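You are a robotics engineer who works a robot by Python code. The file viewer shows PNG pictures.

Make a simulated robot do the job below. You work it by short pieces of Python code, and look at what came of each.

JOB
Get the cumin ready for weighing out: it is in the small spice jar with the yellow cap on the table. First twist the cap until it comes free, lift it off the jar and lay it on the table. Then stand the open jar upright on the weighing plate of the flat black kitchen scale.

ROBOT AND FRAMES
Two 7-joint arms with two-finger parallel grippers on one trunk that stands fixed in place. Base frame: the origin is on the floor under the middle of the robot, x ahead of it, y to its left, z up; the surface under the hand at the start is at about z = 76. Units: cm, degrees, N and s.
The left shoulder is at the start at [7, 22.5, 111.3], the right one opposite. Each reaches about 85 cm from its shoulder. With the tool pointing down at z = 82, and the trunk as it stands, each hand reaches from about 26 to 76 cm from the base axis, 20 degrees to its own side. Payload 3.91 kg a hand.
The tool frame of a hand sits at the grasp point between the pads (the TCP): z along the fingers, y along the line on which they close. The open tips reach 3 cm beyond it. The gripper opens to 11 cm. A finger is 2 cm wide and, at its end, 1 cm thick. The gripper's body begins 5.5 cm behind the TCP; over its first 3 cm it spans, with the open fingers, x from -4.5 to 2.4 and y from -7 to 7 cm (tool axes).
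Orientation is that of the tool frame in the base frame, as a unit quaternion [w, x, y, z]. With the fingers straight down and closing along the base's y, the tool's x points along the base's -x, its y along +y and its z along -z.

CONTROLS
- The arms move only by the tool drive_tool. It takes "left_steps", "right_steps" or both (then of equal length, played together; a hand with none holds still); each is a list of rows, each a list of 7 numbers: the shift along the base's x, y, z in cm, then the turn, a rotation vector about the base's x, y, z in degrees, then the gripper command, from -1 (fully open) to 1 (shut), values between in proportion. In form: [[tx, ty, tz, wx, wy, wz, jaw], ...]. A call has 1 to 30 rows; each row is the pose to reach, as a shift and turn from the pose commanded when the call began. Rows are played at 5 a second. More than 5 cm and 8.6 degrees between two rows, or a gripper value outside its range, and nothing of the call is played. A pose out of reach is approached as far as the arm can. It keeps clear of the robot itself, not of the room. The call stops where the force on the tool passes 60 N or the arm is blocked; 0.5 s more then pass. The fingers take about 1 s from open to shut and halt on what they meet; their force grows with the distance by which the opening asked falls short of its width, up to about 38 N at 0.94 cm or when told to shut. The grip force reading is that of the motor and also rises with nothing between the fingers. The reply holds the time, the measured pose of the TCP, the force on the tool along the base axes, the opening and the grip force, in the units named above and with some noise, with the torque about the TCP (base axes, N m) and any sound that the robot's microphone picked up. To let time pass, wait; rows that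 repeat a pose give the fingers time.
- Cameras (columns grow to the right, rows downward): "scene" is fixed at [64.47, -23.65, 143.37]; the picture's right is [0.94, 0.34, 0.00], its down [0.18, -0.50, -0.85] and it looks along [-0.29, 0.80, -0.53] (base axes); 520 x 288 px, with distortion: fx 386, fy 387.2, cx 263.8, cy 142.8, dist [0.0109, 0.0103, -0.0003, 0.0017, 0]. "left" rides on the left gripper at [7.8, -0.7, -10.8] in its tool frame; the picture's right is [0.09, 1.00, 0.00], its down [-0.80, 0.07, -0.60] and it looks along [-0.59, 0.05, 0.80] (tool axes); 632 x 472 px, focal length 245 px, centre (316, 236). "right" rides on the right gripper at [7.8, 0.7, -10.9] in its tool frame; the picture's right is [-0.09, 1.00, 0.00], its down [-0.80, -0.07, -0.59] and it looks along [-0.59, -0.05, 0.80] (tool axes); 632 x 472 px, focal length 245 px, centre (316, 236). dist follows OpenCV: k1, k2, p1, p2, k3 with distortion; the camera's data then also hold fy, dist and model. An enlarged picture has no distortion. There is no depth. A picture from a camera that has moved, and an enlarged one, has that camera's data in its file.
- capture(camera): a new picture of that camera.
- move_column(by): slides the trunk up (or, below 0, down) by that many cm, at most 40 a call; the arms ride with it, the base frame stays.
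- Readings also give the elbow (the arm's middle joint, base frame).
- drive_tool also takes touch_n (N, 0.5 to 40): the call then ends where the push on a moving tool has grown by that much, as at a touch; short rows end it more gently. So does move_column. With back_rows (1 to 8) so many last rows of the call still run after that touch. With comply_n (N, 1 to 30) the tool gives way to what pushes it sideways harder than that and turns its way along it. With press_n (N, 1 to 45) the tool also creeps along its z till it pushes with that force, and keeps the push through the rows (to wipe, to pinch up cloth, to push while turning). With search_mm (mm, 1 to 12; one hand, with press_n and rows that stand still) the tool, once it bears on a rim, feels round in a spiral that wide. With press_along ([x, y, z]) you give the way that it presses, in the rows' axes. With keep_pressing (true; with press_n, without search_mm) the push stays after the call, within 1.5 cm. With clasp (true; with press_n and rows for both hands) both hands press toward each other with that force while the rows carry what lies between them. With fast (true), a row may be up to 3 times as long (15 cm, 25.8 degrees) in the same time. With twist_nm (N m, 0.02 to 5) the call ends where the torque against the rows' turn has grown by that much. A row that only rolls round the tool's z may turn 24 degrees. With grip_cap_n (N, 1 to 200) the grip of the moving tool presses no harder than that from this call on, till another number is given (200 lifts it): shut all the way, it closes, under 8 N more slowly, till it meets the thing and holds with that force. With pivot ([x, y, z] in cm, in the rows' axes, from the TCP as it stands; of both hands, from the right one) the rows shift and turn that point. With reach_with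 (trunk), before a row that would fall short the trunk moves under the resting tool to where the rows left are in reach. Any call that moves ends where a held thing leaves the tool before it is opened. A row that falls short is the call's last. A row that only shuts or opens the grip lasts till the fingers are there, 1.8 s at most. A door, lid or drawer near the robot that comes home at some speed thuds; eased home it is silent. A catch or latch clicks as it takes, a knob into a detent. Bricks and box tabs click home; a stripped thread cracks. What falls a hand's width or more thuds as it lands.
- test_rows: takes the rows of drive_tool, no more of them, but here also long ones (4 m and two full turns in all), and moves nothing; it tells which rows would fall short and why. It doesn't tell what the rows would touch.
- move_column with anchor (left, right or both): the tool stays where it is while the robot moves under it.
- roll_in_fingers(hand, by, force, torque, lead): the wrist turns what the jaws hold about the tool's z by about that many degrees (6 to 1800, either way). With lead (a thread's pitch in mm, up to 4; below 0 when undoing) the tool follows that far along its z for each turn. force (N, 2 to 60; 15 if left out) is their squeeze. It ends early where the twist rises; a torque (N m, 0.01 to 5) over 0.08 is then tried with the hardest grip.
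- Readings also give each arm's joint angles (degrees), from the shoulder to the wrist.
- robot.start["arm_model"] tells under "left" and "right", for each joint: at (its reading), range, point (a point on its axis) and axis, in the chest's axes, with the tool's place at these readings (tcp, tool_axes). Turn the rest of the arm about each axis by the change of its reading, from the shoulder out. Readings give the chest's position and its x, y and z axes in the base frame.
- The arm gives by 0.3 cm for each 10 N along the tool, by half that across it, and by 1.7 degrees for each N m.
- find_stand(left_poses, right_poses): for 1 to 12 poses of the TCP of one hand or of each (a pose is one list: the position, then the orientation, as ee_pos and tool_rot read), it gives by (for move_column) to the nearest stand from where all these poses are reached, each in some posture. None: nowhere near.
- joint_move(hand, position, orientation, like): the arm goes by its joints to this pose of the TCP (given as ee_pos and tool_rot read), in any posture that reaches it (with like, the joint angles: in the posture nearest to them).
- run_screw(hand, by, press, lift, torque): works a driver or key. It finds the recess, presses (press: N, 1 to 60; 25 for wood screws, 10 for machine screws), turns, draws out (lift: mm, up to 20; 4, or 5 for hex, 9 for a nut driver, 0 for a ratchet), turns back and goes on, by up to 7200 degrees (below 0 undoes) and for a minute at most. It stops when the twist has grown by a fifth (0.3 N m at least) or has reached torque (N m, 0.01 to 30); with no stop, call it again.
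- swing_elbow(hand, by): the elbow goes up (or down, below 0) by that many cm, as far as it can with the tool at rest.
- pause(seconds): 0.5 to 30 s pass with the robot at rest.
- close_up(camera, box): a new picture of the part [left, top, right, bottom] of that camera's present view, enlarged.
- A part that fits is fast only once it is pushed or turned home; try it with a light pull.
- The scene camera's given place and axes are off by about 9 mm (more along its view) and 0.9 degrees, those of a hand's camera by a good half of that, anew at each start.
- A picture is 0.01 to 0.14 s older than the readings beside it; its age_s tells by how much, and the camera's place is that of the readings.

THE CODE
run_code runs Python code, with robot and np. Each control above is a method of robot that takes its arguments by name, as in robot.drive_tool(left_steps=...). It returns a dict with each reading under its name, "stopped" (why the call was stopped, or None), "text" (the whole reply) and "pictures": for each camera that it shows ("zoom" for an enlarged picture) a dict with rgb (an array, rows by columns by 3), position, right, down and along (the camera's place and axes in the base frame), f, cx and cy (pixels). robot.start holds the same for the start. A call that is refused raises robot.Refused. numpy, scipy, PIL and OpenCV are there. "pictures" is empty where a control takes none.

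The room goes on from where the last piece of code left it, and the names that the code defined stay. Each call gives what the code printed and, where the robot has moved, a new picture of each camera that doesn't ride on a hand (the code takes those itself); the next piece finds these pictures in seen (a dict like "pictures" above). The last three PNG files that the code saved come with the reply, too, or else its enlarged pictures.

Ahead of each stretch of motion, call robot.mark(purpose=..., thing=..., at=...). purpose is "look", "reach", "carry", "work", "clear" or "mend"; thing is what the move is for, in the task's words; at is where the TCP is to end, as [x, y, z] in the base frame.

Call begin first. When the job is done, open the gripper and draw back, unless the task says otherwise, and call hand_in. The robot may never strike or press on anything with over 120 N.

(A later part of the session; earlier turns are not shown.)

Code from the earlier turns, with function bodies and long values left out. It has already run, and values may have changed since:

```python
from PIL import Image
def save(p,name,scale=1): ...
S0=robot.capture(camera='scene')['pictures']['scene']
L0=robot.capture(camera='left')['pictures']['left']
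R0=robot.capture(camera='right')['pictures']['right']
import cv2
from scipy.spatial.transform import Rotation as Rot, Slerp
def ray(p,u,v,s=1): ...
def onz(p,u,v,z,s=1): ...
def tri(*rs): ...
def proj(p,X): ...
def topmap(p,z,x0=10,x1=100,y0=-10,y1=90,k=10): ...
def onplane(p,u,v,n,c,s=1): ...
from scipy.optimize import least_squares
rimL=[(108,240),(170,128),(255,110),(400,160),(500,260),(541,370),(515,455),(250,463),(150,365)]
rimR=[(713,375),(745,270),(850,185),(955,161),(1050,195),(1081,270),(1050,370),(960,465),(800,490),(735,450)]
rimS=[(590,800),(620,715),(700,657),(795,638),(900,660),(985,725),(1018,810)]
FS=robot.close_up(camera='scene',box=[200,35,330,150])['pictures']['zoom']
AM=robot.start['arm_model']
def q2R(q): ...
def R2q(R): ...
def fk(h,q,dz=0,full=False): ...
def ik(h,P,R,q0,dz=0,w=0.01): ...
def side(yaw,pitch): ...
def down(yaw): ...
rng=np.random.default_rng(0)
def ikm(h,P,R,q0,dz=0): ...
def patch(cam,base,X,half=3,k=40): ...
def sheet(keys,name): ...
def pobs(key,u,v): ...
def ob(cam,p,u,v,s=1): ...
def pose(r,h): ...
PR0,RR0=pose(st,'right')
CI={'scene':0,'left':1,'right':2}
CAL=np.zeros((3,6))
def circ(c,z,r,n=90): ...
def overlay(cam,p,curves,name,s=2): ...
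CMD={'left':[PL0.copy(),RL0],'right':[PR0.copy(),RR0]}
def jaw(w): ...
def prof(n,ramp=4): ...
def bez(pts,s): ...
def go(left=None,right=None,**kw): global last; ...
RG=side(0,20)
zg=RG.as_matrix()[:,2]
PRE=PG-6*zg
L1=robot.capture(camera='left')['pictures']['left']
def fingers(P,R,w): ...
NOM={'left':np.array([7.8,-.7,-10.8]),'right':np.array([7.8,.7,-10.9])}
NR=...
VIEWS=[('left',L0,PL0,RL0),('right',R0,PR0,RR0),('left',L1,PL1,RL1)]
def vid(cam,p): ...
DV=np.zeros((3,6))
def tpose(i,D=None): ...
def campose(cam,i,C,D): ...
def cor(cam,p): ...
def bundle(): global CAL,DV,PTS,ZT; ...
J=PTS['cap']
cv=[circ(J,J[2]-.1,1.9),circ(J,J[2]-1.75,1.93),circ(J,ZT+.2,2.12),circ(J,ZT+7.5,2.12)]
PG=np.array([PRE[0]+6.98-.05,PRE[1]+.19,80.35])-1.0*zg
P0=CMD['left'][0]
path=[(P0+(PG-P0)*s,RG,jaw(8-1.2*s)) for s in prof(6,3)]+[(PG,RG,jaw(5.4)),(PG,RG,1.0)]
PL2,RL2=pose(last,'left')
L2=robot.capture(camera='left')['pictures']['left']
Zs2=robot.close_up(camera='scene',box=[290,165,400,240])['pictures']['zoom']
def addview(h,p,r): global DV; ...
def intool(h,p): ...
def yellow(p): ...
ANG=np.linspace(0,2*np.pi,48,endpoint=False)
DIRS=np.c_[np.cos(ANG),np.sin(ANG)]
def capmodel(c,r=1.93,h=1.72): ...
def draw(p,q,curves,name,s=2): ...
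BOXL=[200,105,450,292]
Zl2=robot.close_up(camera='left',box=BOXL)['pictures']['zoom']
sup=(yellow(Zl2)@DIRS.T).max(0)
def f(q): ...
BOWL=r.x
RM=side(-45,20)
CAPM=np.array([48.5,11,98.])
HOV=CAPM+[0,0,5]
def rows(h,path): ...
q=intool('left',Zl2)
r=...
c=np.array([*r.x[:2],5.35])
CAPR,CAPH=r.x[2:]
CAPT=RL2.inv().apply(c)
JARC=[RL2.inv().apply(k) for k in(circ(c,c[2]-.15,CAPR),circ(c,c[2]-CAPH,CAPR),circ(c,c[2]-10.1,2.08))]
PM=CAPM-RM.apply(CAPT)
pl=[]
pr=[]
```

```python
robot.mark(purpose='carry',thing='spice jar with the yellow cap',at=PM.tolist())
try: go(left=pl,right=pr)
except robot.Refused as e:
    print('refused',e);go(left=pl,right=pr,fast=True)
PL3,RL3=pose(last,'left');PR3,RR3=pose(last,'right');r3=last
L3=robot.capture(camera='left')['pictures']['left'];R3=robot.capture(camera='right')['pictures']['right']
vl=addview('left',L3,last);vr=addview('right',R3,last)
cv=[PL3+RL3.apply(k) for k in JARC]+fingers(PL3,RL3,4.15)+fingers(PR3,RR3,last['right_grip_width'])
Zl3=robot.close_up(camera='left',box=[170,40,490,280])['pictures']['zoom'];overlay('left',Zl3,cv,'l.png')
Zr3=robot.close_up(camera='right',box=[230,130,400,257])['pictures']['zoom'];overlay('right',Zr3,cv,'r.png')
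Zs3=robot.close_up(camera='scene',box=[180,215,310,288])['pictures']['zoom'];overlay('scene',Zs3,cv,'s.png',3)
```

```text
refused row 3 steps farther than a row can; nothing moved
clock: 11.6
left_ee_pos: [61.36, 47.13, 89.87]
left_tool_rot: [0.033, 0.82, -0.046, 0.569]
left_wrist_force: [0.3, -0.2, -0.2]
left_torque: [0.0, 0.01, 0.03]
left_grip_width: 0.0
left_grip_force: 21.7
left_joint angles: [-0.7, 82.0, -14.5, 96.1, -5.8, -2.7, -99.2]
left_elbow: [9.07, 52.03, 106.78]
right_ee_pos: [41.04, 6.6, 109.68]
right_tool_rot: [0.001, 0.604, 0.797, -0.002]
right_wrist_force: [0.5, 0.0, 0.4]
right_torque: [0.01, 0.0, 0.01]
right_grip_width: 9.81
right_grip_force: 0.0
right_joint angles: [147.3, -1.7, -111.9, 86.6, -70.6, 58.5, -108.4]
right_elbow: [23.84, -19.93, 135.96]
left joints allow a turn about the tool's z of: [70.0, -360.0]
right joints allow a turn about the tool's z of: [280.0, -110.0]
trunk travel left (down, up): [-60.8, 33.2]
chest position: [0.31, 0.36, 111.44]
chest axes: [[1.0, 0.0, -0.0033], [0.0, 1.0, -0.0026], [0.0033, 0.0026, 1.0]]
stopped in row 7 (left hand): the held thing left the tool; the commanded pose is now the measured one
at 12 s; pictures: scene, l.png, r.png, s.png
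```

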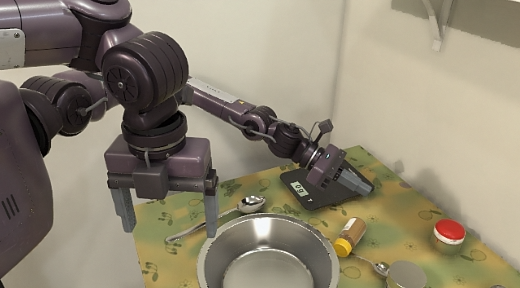

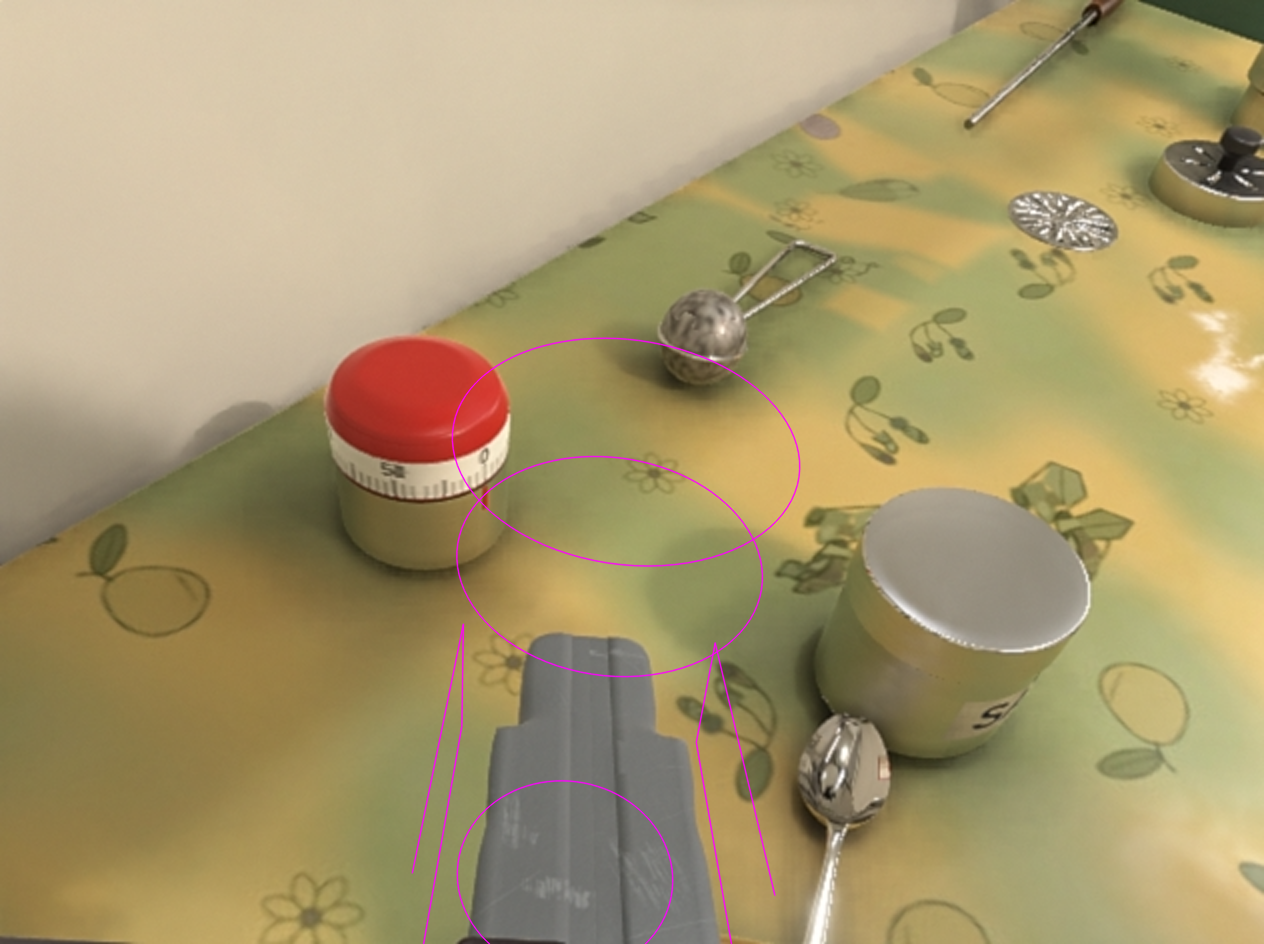

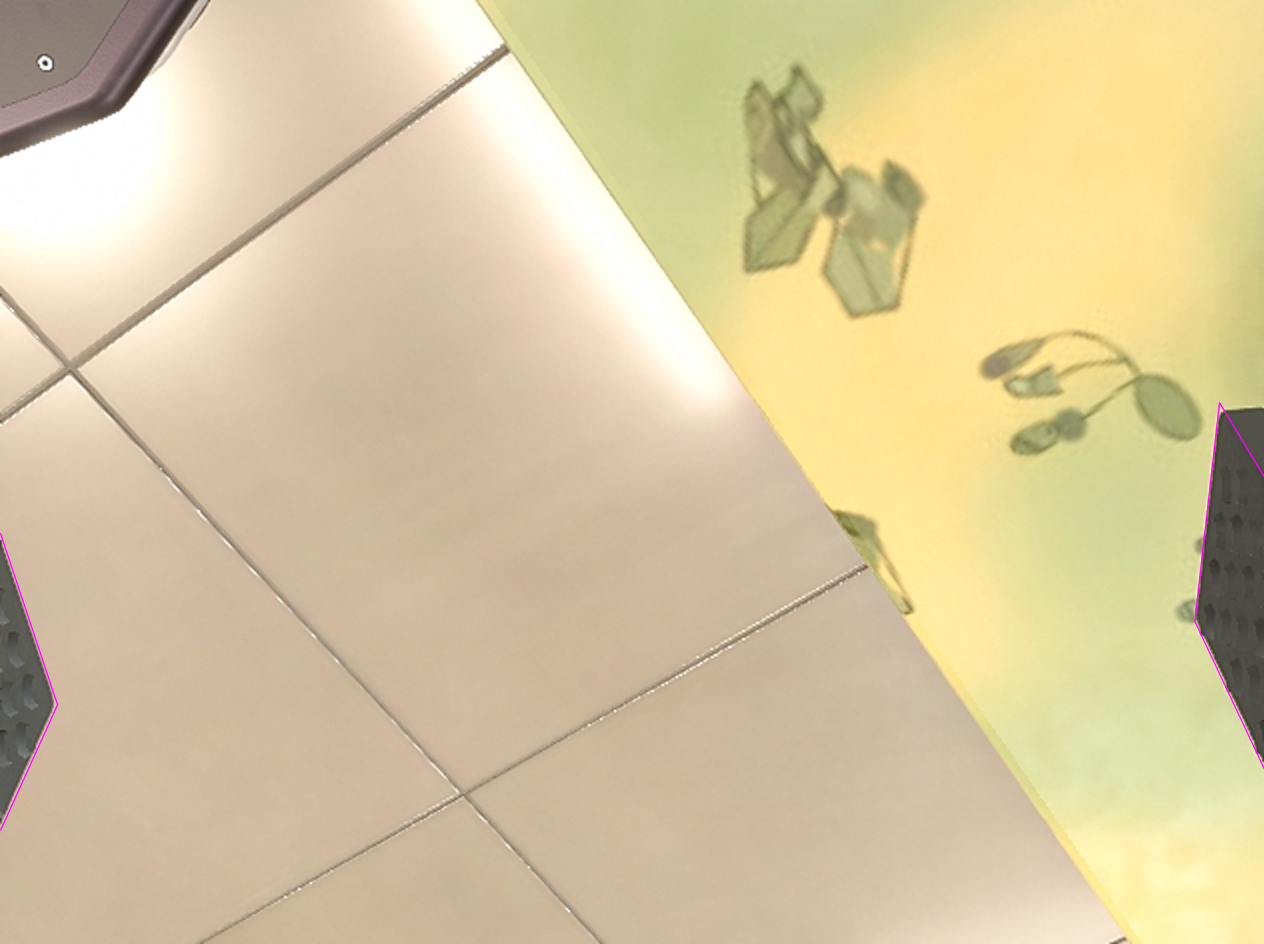

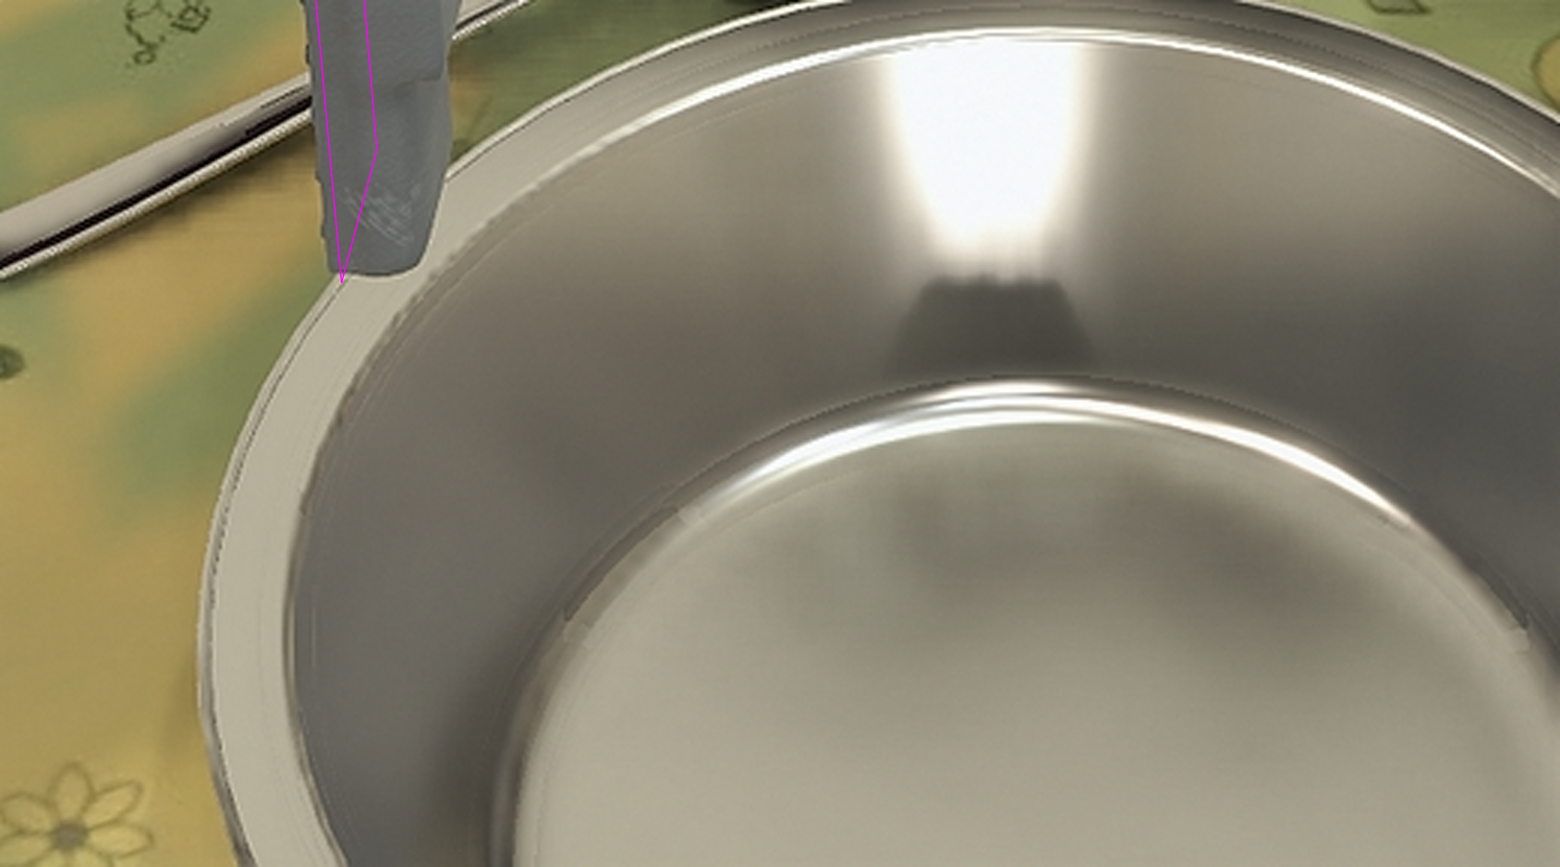

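```python
Zs4=robot.close_up(camera='scene',box=[300,200,420,280])['pictures']['zoom'];save(Zs4,'s.png',3)
save(L3,'l.png',2);save(R3,'r.png',2)
print(robot.capture(camera='scene')['text'])
```

```text
taken
at 12 s; pictures: s.png, l.png, r.png
```

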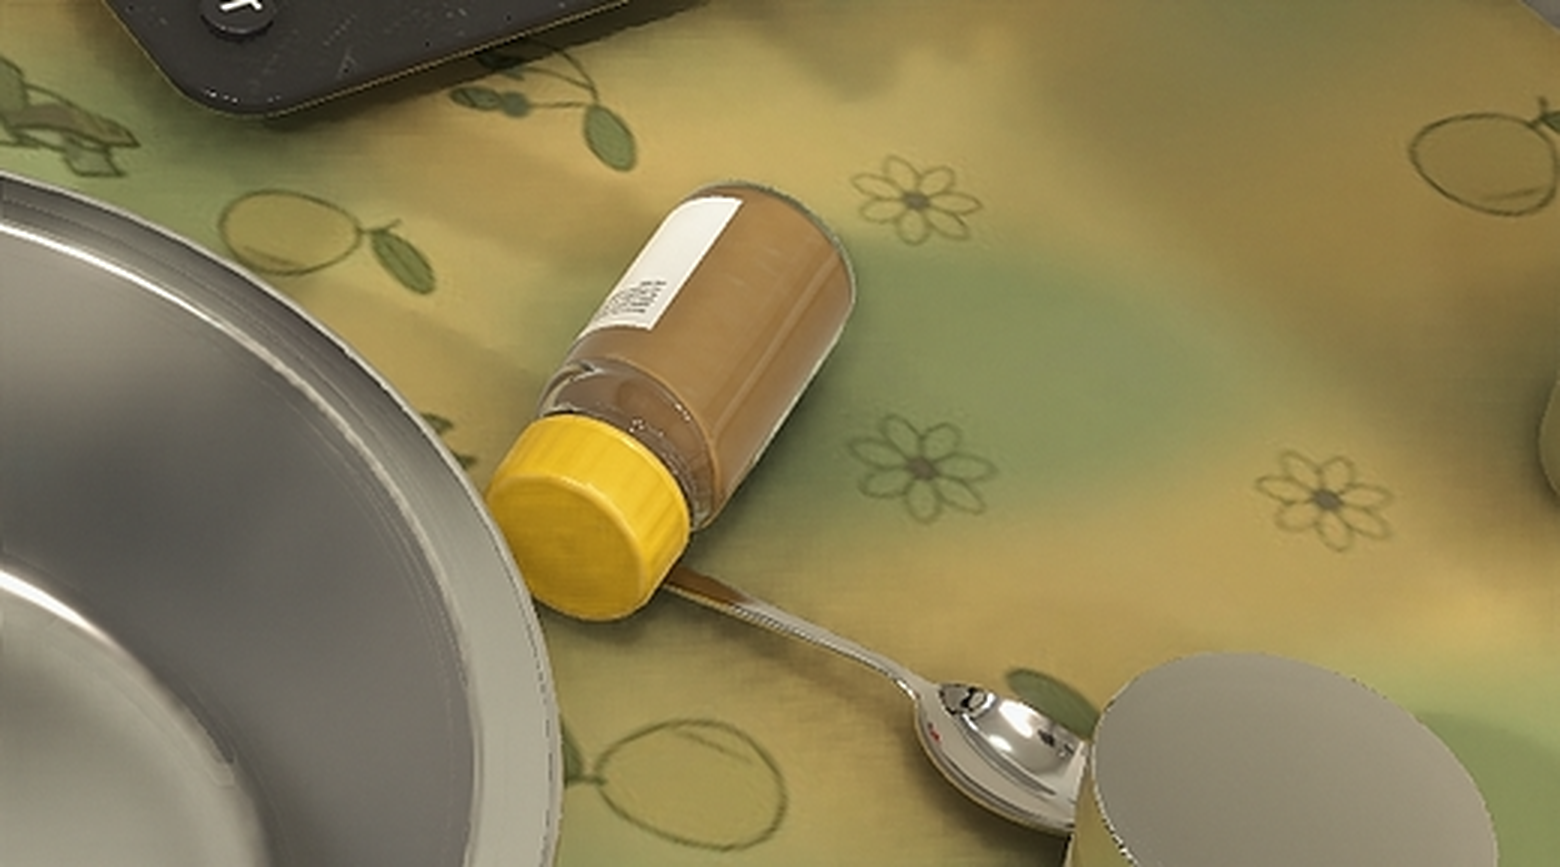

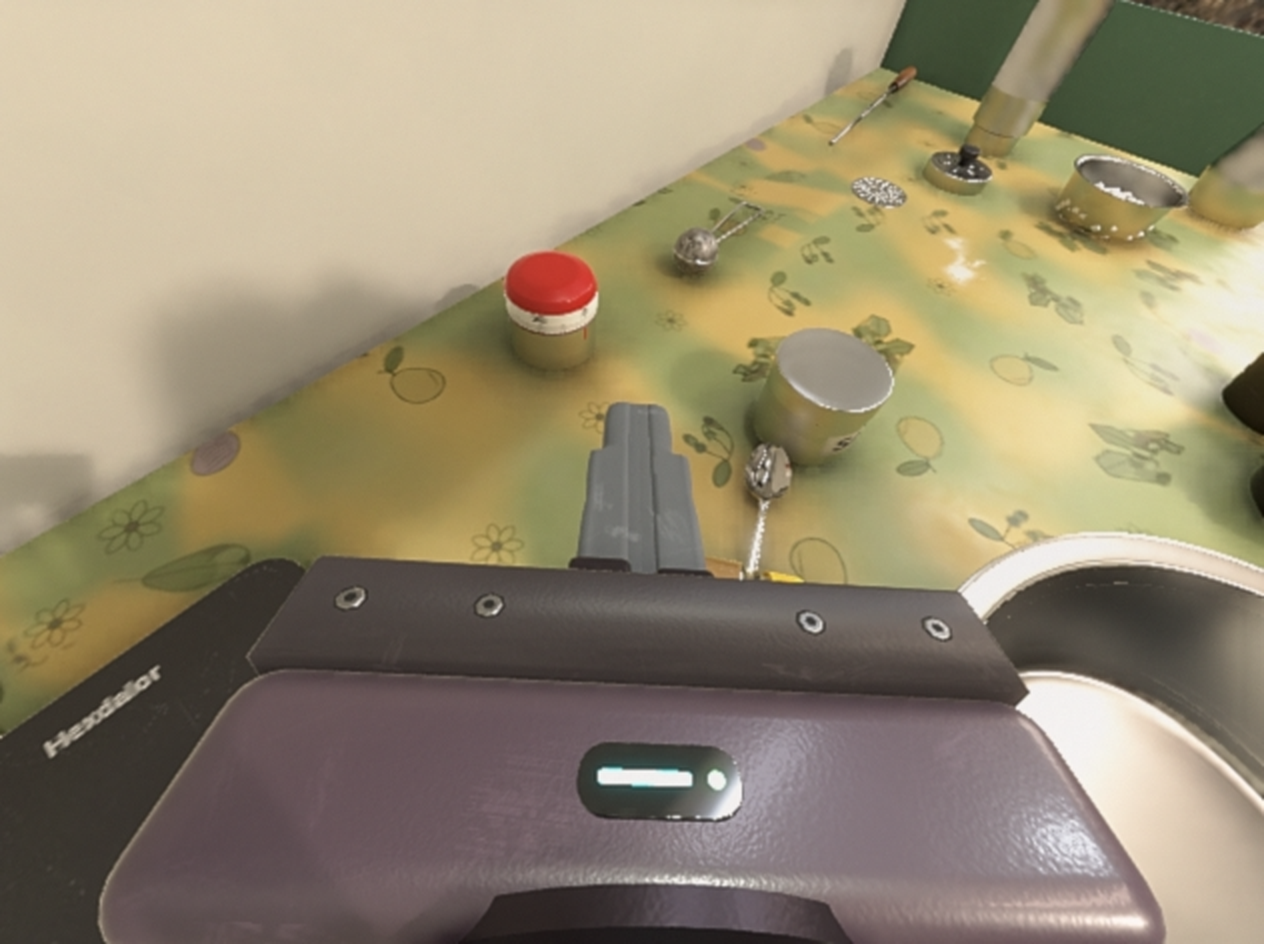

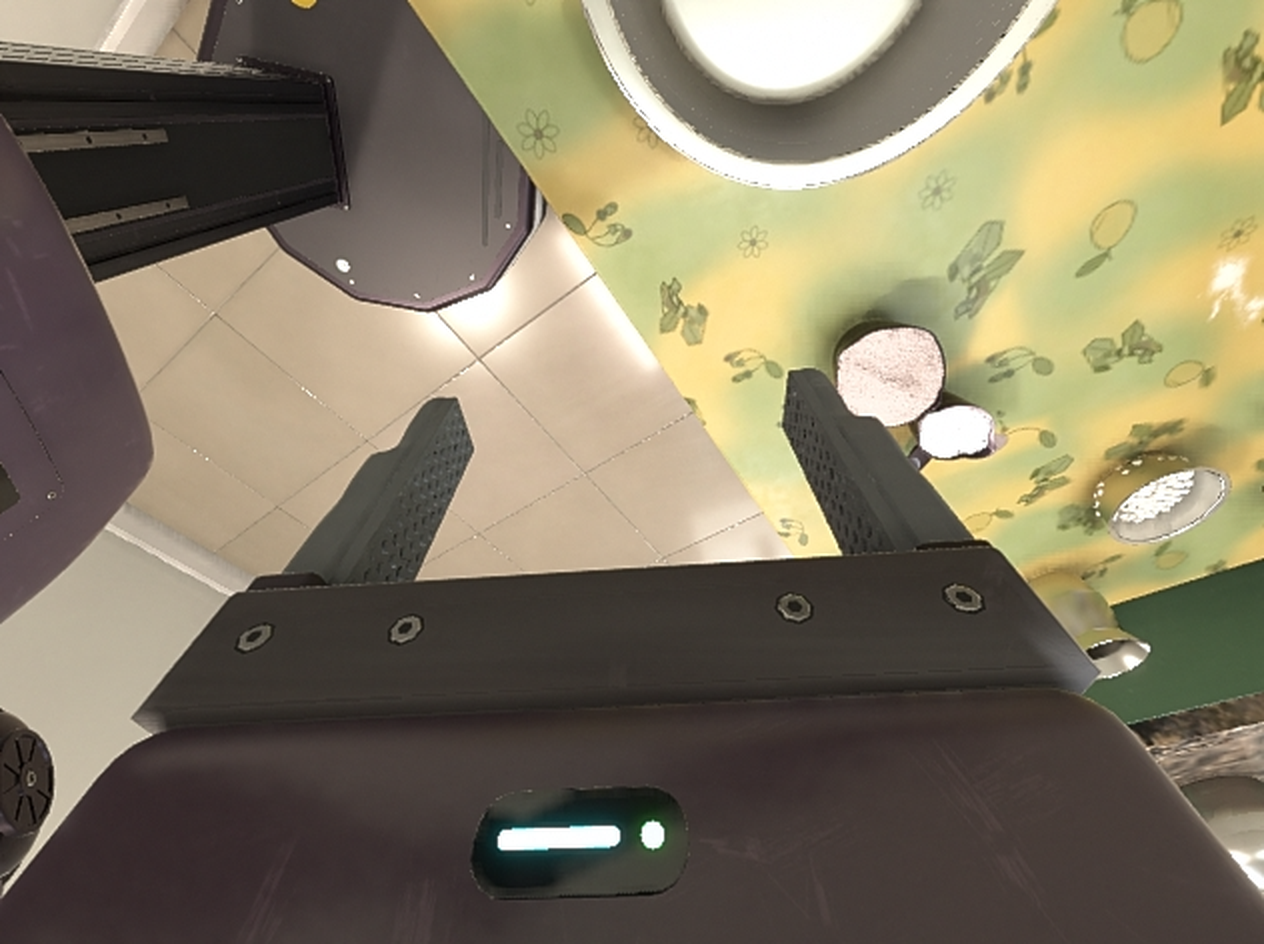

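```python
def axR(az,el):
    a,e=np.radians([az,el]);u=np.array([np.cos(a)*np.cos(e),np.sin(a)*np.cos(e),np.sin(e)]);f=np.array([0,0,-1.]);f=f-u*(f@u);f/=np.linalg.norm(f)
    return Rot.from_matrix(np.c_[f,np.cross(u,f),u])
JH=10.25
def jarcurves(B,R): return [B+R.apply(circ([0,0],z,r)) for z,r in((0,1.9),(.25,2.08),(7.3,2.08),(JH-CAPH,CAPR),(JH-.2,CAPR),(JH,CAPR-.2))]
qs=cor('scene',Zs4);sup4=(yellow(Zs4)@DIRS.T).max(0)
edge=(np.array([(690,195),(735,179),(800,200),(843,245),(857,295),(790,420),(625,272),(560,365),(730,503)])+.5)/3-.5
def sil(q,pts3,edge):
    h=cv2.convexHull(proj(q,pts3).astype('float32'));return [cv2.pointPolygonTest(h,(float(a),float(b)),True) for a,b in edge]
def f(x):
    B=x[:3];R=axR(*x[3:5])
    return np.r_[((proj(qs,B+R.apply(capmodel([0,0,JH],CAPR,CAPH)))@DIRS.T).max(0)-sup4)*.5,sil(qs,np.vstack(jarcurves(B,R)[:3]),edge),(B[2]-ZT-2.08)/.02]
r=least_squares(f,[62,49,78,-102,2],diff_step=1e-4,loss='soft_l1');print(r.x,np.std(r.fun));JB=r.x[:3];JR=axR(*r.x[3:5])
overlay('scene',Zs4,jarcurves(JB,JR),'s.png',3)
qc=np.array(last['left_joint angles'])
for th in (10,15,20):
    R=JR*side(0,th);P=JB+JR.apply([0,0,4.5])-1.3*R.as_matrix()[:,2];print(th,P)
    rg=np.array(AM['left']['range'])
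    for k in range(12):
        q,e=ik('left',P,R,qc if k==0 else rng.uniform(rg[:,0],rg[:,1]),w=.002)
        if e<.3: print('  ',q.round(0),fk('left',q,full=True)[2][3].round(0))
```

```text
[  63.18   48.18   77.99 -105.65   -1.19] 0.7710221578480457
10 [61.9  43.61 79.17]
   [ 43.  18.  14.  58. -40. -99.  91.] [28. 32. 92.]
   [ 83.  36. -88.  37. -81. -12. 164.] [ 32.  39. 108.]
   [ 43.  18.  -5.  57.  42. -99.  24.] [28. 31. 92.]
   [ 40.  18.   1.  62.  20. -99.  43.] [27. 32. 91.]
   [ 41.  17.  12.  61. -29. -99.  83.] [27. 32. 91.]
   [ 40.  18.   1.  62.  18. -99.  45.] [27. 32. 91.]
   [ 41.  18.  -0.  62.  24. -99.  40.] [27. 32. 91.]
   [ 101.   31. -140.   50.  -61.   24. -172.] [ 33.  37. 115.]
15 [61.87 43.5  79.15]
   [ 96.  -7. 120.  58.  51.  26. -76.] [ 37.  20. 114.]
   [ 57.  28. -10.  40. -84. -80. 142.] [30. 36. 98.]
   [ 86.  37. -98.  45. -78. -11. 172.] [ 32.  39. 109.]
   [ 75.  37. -67.  40. -84. -33. 163.] [ 31.  39. 106.]
   [ 86.  37. -98.  45. -78. -11. 172.] [ 32.  39. 109.]
   [ 86.  37. -98.  45. -78. -11. 172.] [ 32.  39. 109.]
20 [61.84 43.4  79.11]
   [ 105.   29. -147.   59.  -58.   15. -163.] [ 33.  36. 117.]
   [ 51.   9.  -4.  45.  84. -79. -15.] [31. 27. 95.]
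   [ 51.   9.  -4.  45.  84. -79. -15.] [31. 27. 95.]
   [ 38.  21. -12.  65.  38. -96.  35.] [26. 33. 91.]
   [ 51.   9.  -4.  45.  84. -79. -15.] [31. 27. 95.]
   [ 52.   9.  -4.  45.  84. -78. -15.] [31. 27. 95.]
at 12 s; pictures: s.png
```

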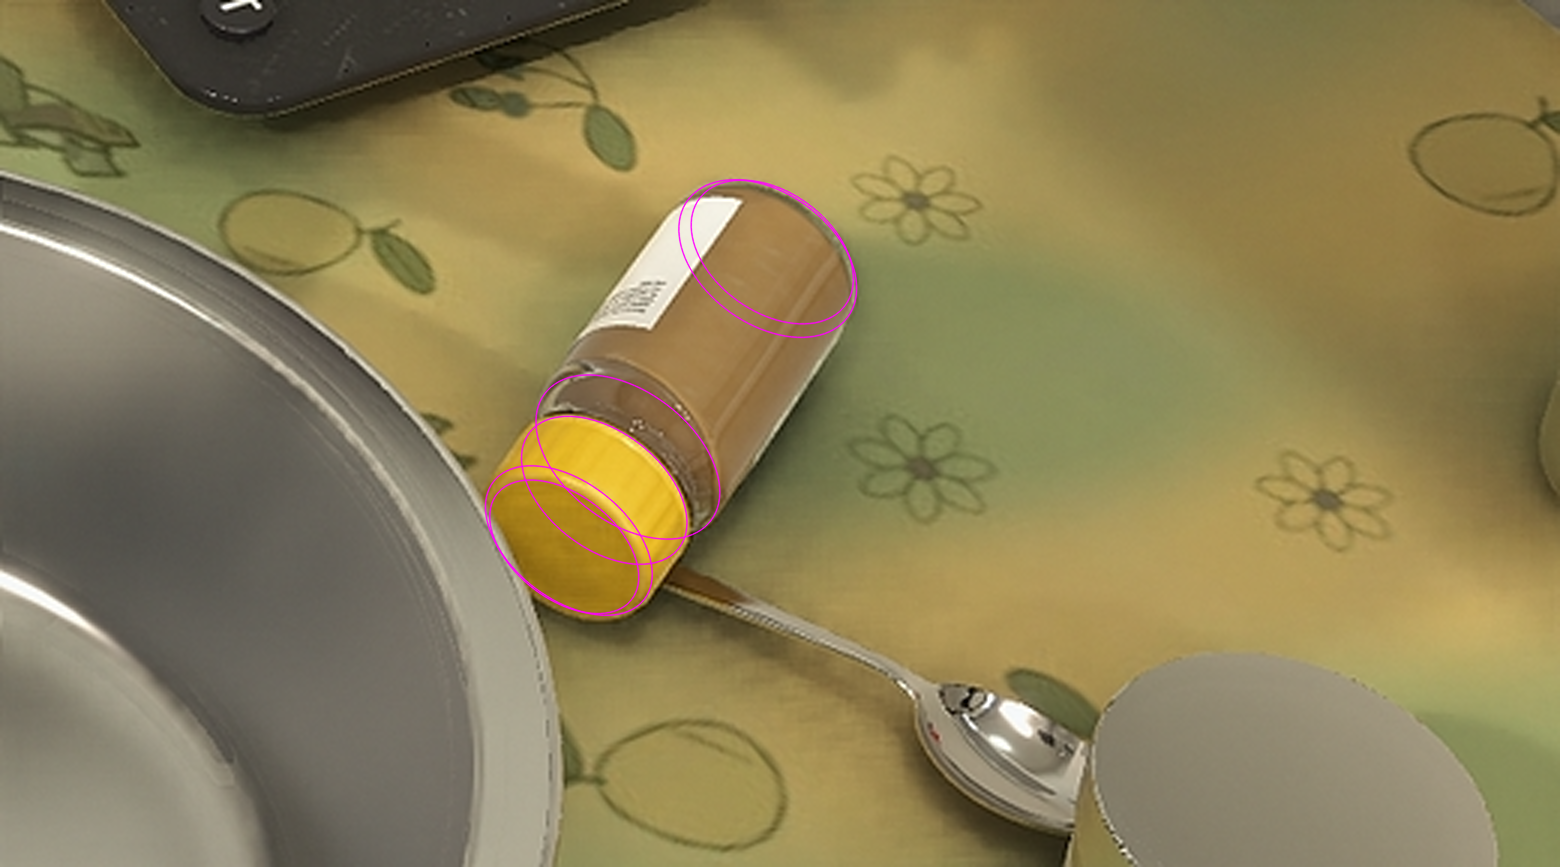

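```python
def ikm(h,P,R,q0,dz=0):
    rg=np.array(AM[h]['range'],float);Rm=R.as_matrix()
    def f(q):
        p,r=fk(h,q,dz);m=np.minimum(q-rg[:,0],rg[:,1]-q)
        return np.r_[p-P,cv2.Rodrigues(r@Rm.T)[0].ravel()*30,.3*np.exp(-m/12)]
    r=least_squares(f,np.clip(q0,rg[:,0]+1,rg[:,1]-1),bounds=(rg[:,0],rg[:,1]),max_nfev=80);return r.x,np.linalg.norm(r.fun[:6])
JR0=axR(-105.6,0)
for th in (15,20,25):
    R=JR0*side(0,th);P=JB+JR0.apply([0,0,4.2])-1.4*R.as_matrix()[:,2]
    for dz in (-15,-8,0,8,15):
      for back in (0,6):
        q,e=ikm('left',P-back*R.as_matrix()[:,2],R,np.array([105,29,-140,59,-58,15,-163.]),dz)
        print(th,dz,back,q.round(0),round(e,2),fk('left',q,dz,full=True)[2][[3,5]].round(0).tolist())
for p,pts,s in((cor('scene',S0),[(1012,733),(1120,792)],3),(cor('scene',Zs4),[(670,578),(915,693)],3),(cor('left',L0),[(578,453),(543,520)],2)): print([onz(p,u,v,76.3,s) for u,v in pts])
print(tri(ray(cor('scene',S0),1012,733,3),ray(cor('left',L0),578,453,2)))
print('shaker top',tri(ray(cor('scene',S0),1222,824,3),ray(cor('left',L3),833,369,2),ray(cor('left',L1),944,235,2)))
```

```text
15 -15 0 [ 122.   30. -147.   60.  -71.   27. -172.] 1.02 [[30.0, 37.0, 109.0], [60.0, 38.0, 97.0]]
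15 -15 6 [ 129.   29. -147.   62.  -75.   29. -172.] 1.76 [[29.0, 36.0, 112.0], [59.0, 37.0, 103.0]]
15 -8 0 [ 113.   31. -144.   57.  -67.   24. -172.] 0.03 [[32.0, 37.0, 112.0], [61.0, 39.0, 98.0]]
15 -8 6 [ 120.   30. -146.   60.  -71.   27. -172.] 0.04 [[31.0, 36.0, 116.0], [60.0, 38.0, 103.0]]
15 0 0 [ 102.   31. -142.   53.  -60.   20. -170.] 0.02 [[33.0, 37.0, 116.0], [61.0, 39.0, 98.0]]
15 0 6 [ 111.   32. -141.   59.  -66.   20. -169.] 0.02 [[32.0, 37.0, 119.0], [60.0, 38.0, 103.0]]
15 8 0 [  90.   27. -141.   44.  -53.   20. -168.] 0.01 [[34.0, 35.0, 118.0], [61.0, 39.0, 98.0]]
15 8 6 [ 100.   31. -140.   55.  -60.   17. -168.] 0.01 [[33.0, 37.0, 122.0], [60.0, 38.0, 103.0]]
15 15 0 [  76.   20. -142.   26.  -47.   25. -168.] 0.02 [[34.0, 32.0, 118.0], [61.0, 39.0, 98.0]]
15 15 6 [  89.   27. -140.   46.  -53.   17. -167.] 0.01 [[34.0, 35.0, 125.0], [60.0, 38.0, 103.0]]
20 -15 0 [ 121.   29. -147.   60.  -72.   23. -172.] 0.11 [[31.0, 36.0, 109.0], [60.0, 37.0, 97.0]]
20 -15 6 [ 128.   27. -147.   62.  -77.   26. -172.] 0.57 [[29.0, 35.0, 112.0], [59.0, 35.0, 103.0]]
20 -8 0 [ 113.   32. -142.   59.  -68.   16. -170.] 0.02 [[32.0, 37.0, 112.0], [60.0, 37.0, 97.0]]
20 -8 6 [ 120.   30. -142.   63.  -74.   19. -170.] 0.02 [[31.0, 37.0, 115.0], [60.0, 35.0, 103.0]]
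20 0 0 [ 102.   31. -140.   56.  -62.   12. -168.] 0.01 [[33.0, 37.0, 115.0], [60.0, 37.0, 97.0]]
20 0 6 [ 110.   32. -139.   62.  -68.   12. -167.] 0.01 [[32.0, 37.0, 119.0], [60.0, 35.0, 103.0]]
20 8 0 [  90.   27. -139.   47.  -55.   12. -167.] 0.01 [[34.0, 35.0, 118.0], [60.0, 37.0, 97.0]]
20 8 6 [  99.   31. -137.   57.  -62.    9. -165.] 0.01 [[33.0, 37.0, 122.0], [60.0, 35.0, 103.0]]
20 15 0 [  77.   20. -141.   30.  -49.   17. -167.] 0.01 [[34.0, 32.0, 119.0], [60.0, 37.0, 97.0]]
20 15 6 [  89.   27. -137.   49.  -56.    9. -165.] 0.01 [[34.0, 35.0, 125.0], [60.0, 35.0, 103.0]]
25 -15 0 [ 120.   30. -143.   62.  -75.   15. -171.] 0.02 [[31.0, 36.0, 109.0], [60.0, 36.0, 96.0]]
25 -15 6 [ 127.   27. -144.   64.  -79.   20. -171.] 0.03 [[30.0, 35.0, 112.0], [59.0, 33.0, 102.0]]
25 -8 0 [ 112.   32. -140.   62.  -70.    9. -168.] 0.01 [[32.0, 37.0, 112.0], [60.0, 36.0, 96.0]]
25 -8 6 [ 119.   30. -140.   66.  -75.   12. -167.] 0.01 [[31.0, 37.0, 115.0], [59.0, 33.0, 102.0]]
25 0 0 [ 101.   31. -138.   58.  -64.    6. -166.] 0.01 [[33.0, 37.0, 115.0], [60.0, 36.0, 96.0]]
25 0 6 [ 109.   32. -137.   65.  -70.    6. -164.] 0.01 [[32.0, 37.0, 119.0], [59.0, 33.0, 102.0]]
25 8 0 [  90.   27. -138.   48.  -57.    5. -166.] 0.01 [[34.0, 35.0, 118.0], [60.0, 36.0, 96.0]]
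25 8 6 [  98.   30. -135.   59.  -64.    2. -163.] 0.01 [[34.0, 36.0, 122.0], [59.0, 33.0, 102.0]]
25 15 0 [  77.   20. -139.   32.  -51.   10. -166.] 0.01 [[35.0, 31.0, 119.0], [60.0, 36.0, 96.0]]
25 15 6 [  88.   26. -135.   50.  -58.    2. -163.] 0.01 [[34.0, 34.0, 124.0], [59.0, 33.0, 102.0]]
[array([59.39, 41.39, 76.3 ]), array([67.82, 38.5 , 76.3 ])]
[array([62.57, 39.65, 76.3 ]), array([67.7 , 38.36, 76.3 ])]
[array([59.37, 41.56, 76.3 ]), array([68.28, 37.99, 76.3 ])]
(array([59.4 , 41.53, 76.2 ]), array([0.04, 0.04]))
shaker top (array([74.1 , 33.35, 81.51]), array([0.03, 0.05, 0.03]))
at 12 s; pictures: none, as the robot has not moved
```

```python
TH=20
RG2=JR0*side(0,TH);z2=RG2.as_matrix()[:,2];PG2=JB+JR0.apply([0,0,4.4])-1.45*z2
PRE2=PG2+[0,0,6]
P0,R0_=CMD['left'];sl=Slerp([0,1],Rot.concatenate([R0_,RG2]));print(np.degrees((RG2*R0_.inv()).magnitude()),PG2)
pl=[(bez([P0,(P0+PRE2)/2+[0,0,2],PRE2],s),sl(s),jaw(7*min(1,2*s))) for s in prof(20,4)]
full=pl+[(PRE2+(PG2-PRE2)*s,RG2,jaw(7)) for s in prof(5,2)]
print(robot.test_rows(left_steps=rows('left',full))['text'])
qt,e=ikm('left',PRE2,RG2,np.array([105,29,-140,59,-58,15,-163.]));print(qt)
for s in np.linspace(0,1,11):
    P,R,pts=fk('left',qc+(qt-qc)*s,full=True);print(P,R[:,2],'cam',P+R@[9,0,-11],pts[3])
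```

```text
125.20427245380125 [61.87 43.47 79.36]
every row is in reach
[ 110.21   31.89 -140.81   59.39  -67.21   14.74 -169.26]
[61.06 46.93 90.35] [ 0.93 -0.11 -0.35] cam [ 53.91  47.74 102.6 ] [  8.83  52.11 106.74]
[60.53 44.82 84.04] [ 0.87 -0.17 -0.46] cam [54.94 45.64 97.08] [ 10.08  51.5  104.23]
[60.18 40.8  78.61] [ 0.79 -0.26 -0.56] cam [56.1  41.65 92.2 ] [ 12.23  50.6  102.22]
[59.79 35.86 74.36] [ 0.68 -0.35 -0.64] cam [57.06 36.45 88.29] [ 15.09  49.46 100.97]
[59.21 31.13 71.33] [ 0.56 -0.42 -0.72] cam [57.53 30.98 85.44] [ 18.41  48.1  100.65]
[58.54 27.69 69.44] [ 0.42 -0.44 -0.79] cam [57.46 26.24 83.54] [ 21.9   46.55 101.39]
[58.07 26.36 68.7 ] [ 0.29 -0.4  -0.87] cam [57.09 23.1  82.5 ] [ 25.27  44.86 103.21]
[58.21 27.54 69.34] [ 0.19 -0.29 -0.94] cam [56.83 22.13 82.42] [ 28.2   43.05 106.04]
[59.13 31.18 71.92] [ 0.13 -0.11 -0.99] cam [57.04 23.49 83.69] [ 30.44  41.17 109.76]
[60.61 36.77 77.09] [ 0.1   0.1  -0.99] cam [57.77 26.9  86.91] [ 31.77  39.23 114.16]
[61.86 43.46 85.35] [ 0.09  0.33 -0.94] cam [58.57 31.69 92.61] [ 32.02  37.25 119.01]
at 12 s; pictures: scene
```

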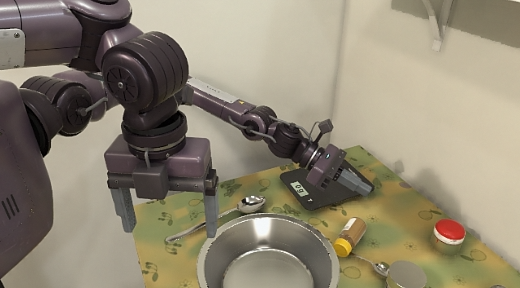

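```python
P_,R_=tpose(0)
hs=np.array([R_.T@(onplane(cor('scene',FS),u,v,[0,1,0],43.6,3)-P_) for u,v in((457,150),(505,215),(565,178),(520,100))]);print('camera housing',hs,PG2+RG2.apply(hs))
PRE2=PG2+[0,0,7]
pl=[(bez([P0,(P0+PRE2)/2+[0,0,3],PRE2],s),sl(s),jaw(7*min(1,2*s))) for s in prof(22,4)]
t=robot.test_rows(left_steps=rows('left',pl+[(PRE2+(PG2-PRE2)*s,RG2,jaw(7)) for s in prof(5,2)]))['text'];print(t)
if t.startswith('every'):
    robot.mark(purpose='mend',thing='spice jar with the yellow cap, fallen on its side',at=PG2.tolist())
    go(left=pl)
    PL5,RL5=pose(last,'left');L5=robot.capture(camera='left')['pictures']['left'];v5=addview('left',L5,last)
    cv=jarcurves(JB,JR)+fingers(PL5,RL5,last['left_grip_width'])
    overlay('left',L5,cv,'l.png')
    Zl5=robot.close_up(camera='left',box=[205,165,425,330])['pictures']['zoom'];overlay('left',Zl5,cv,'r.png')
    Zs5=robot.close_up(camera='scene',box=[290,170,420,275])['pictures']['zoom'];overlay('scene',Zs5,cv,'s.png',3)
```

```text
camera housing [[  9.91  -1.9  -12.59]
 [  8.59  -1.89 -10.98]
 [  6.82  -1.89 -12.24]
 [  8.04  -1.9  -14.19]] [[60.03 29.84 87.8 ]
 [60.51 31.57 86.74]
 [60.84 32.75 88.53]
 [60.36 31.01 89.94]]
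every row is in reach
clock: 17.3
left_ee_pos: [62.02, 43.39, 86.5]
left_tool_rot: [0.138, -0.596, 0.784, 0.105]
left_wrist_force: [-0.2, -0.2, 0.0]
left_torque: [0.0, 0.02, -0.01]
left_grip_width: 7.0
left_grip_force: 0.1
left_joint angles: [110.5, 34.1, -135.4, 60.1, -71.8, 11.1, -171.5]
left_elbow: [31.17, 38.36, 119.27]
right_ee_pos: [41.04, 6.59, 109.67]
right_tool_rot: [0.001, 0.603, 0.798, -0.002]
right_wrist_force: [-0.7, -0.2, 0.0]
right_torque: [0.0, 0.0, 0.0]
right_grip_width: 9.81
right_grip_force: 0.1
right_joint angles: [147.2, -1.7, -111.5, 86.7, -71.0, 58.3, -108.5]
right_elbow: [23.72, -19.75, 136.05]
left joints allow a turn about the tool's z of: [0.0, -350.0]
trunk travel left (down, up): [-60.8, 33.2]
chest position: [0.43, 0.21, 111.34]
chest axes: [[1.0, 0.0, -0.0043], [0.0, 1.0, -0.0018], [0.0043, 0.0018, 1.0]]
at 17 s; pictures: scene, l.png, r.png, s.png
```

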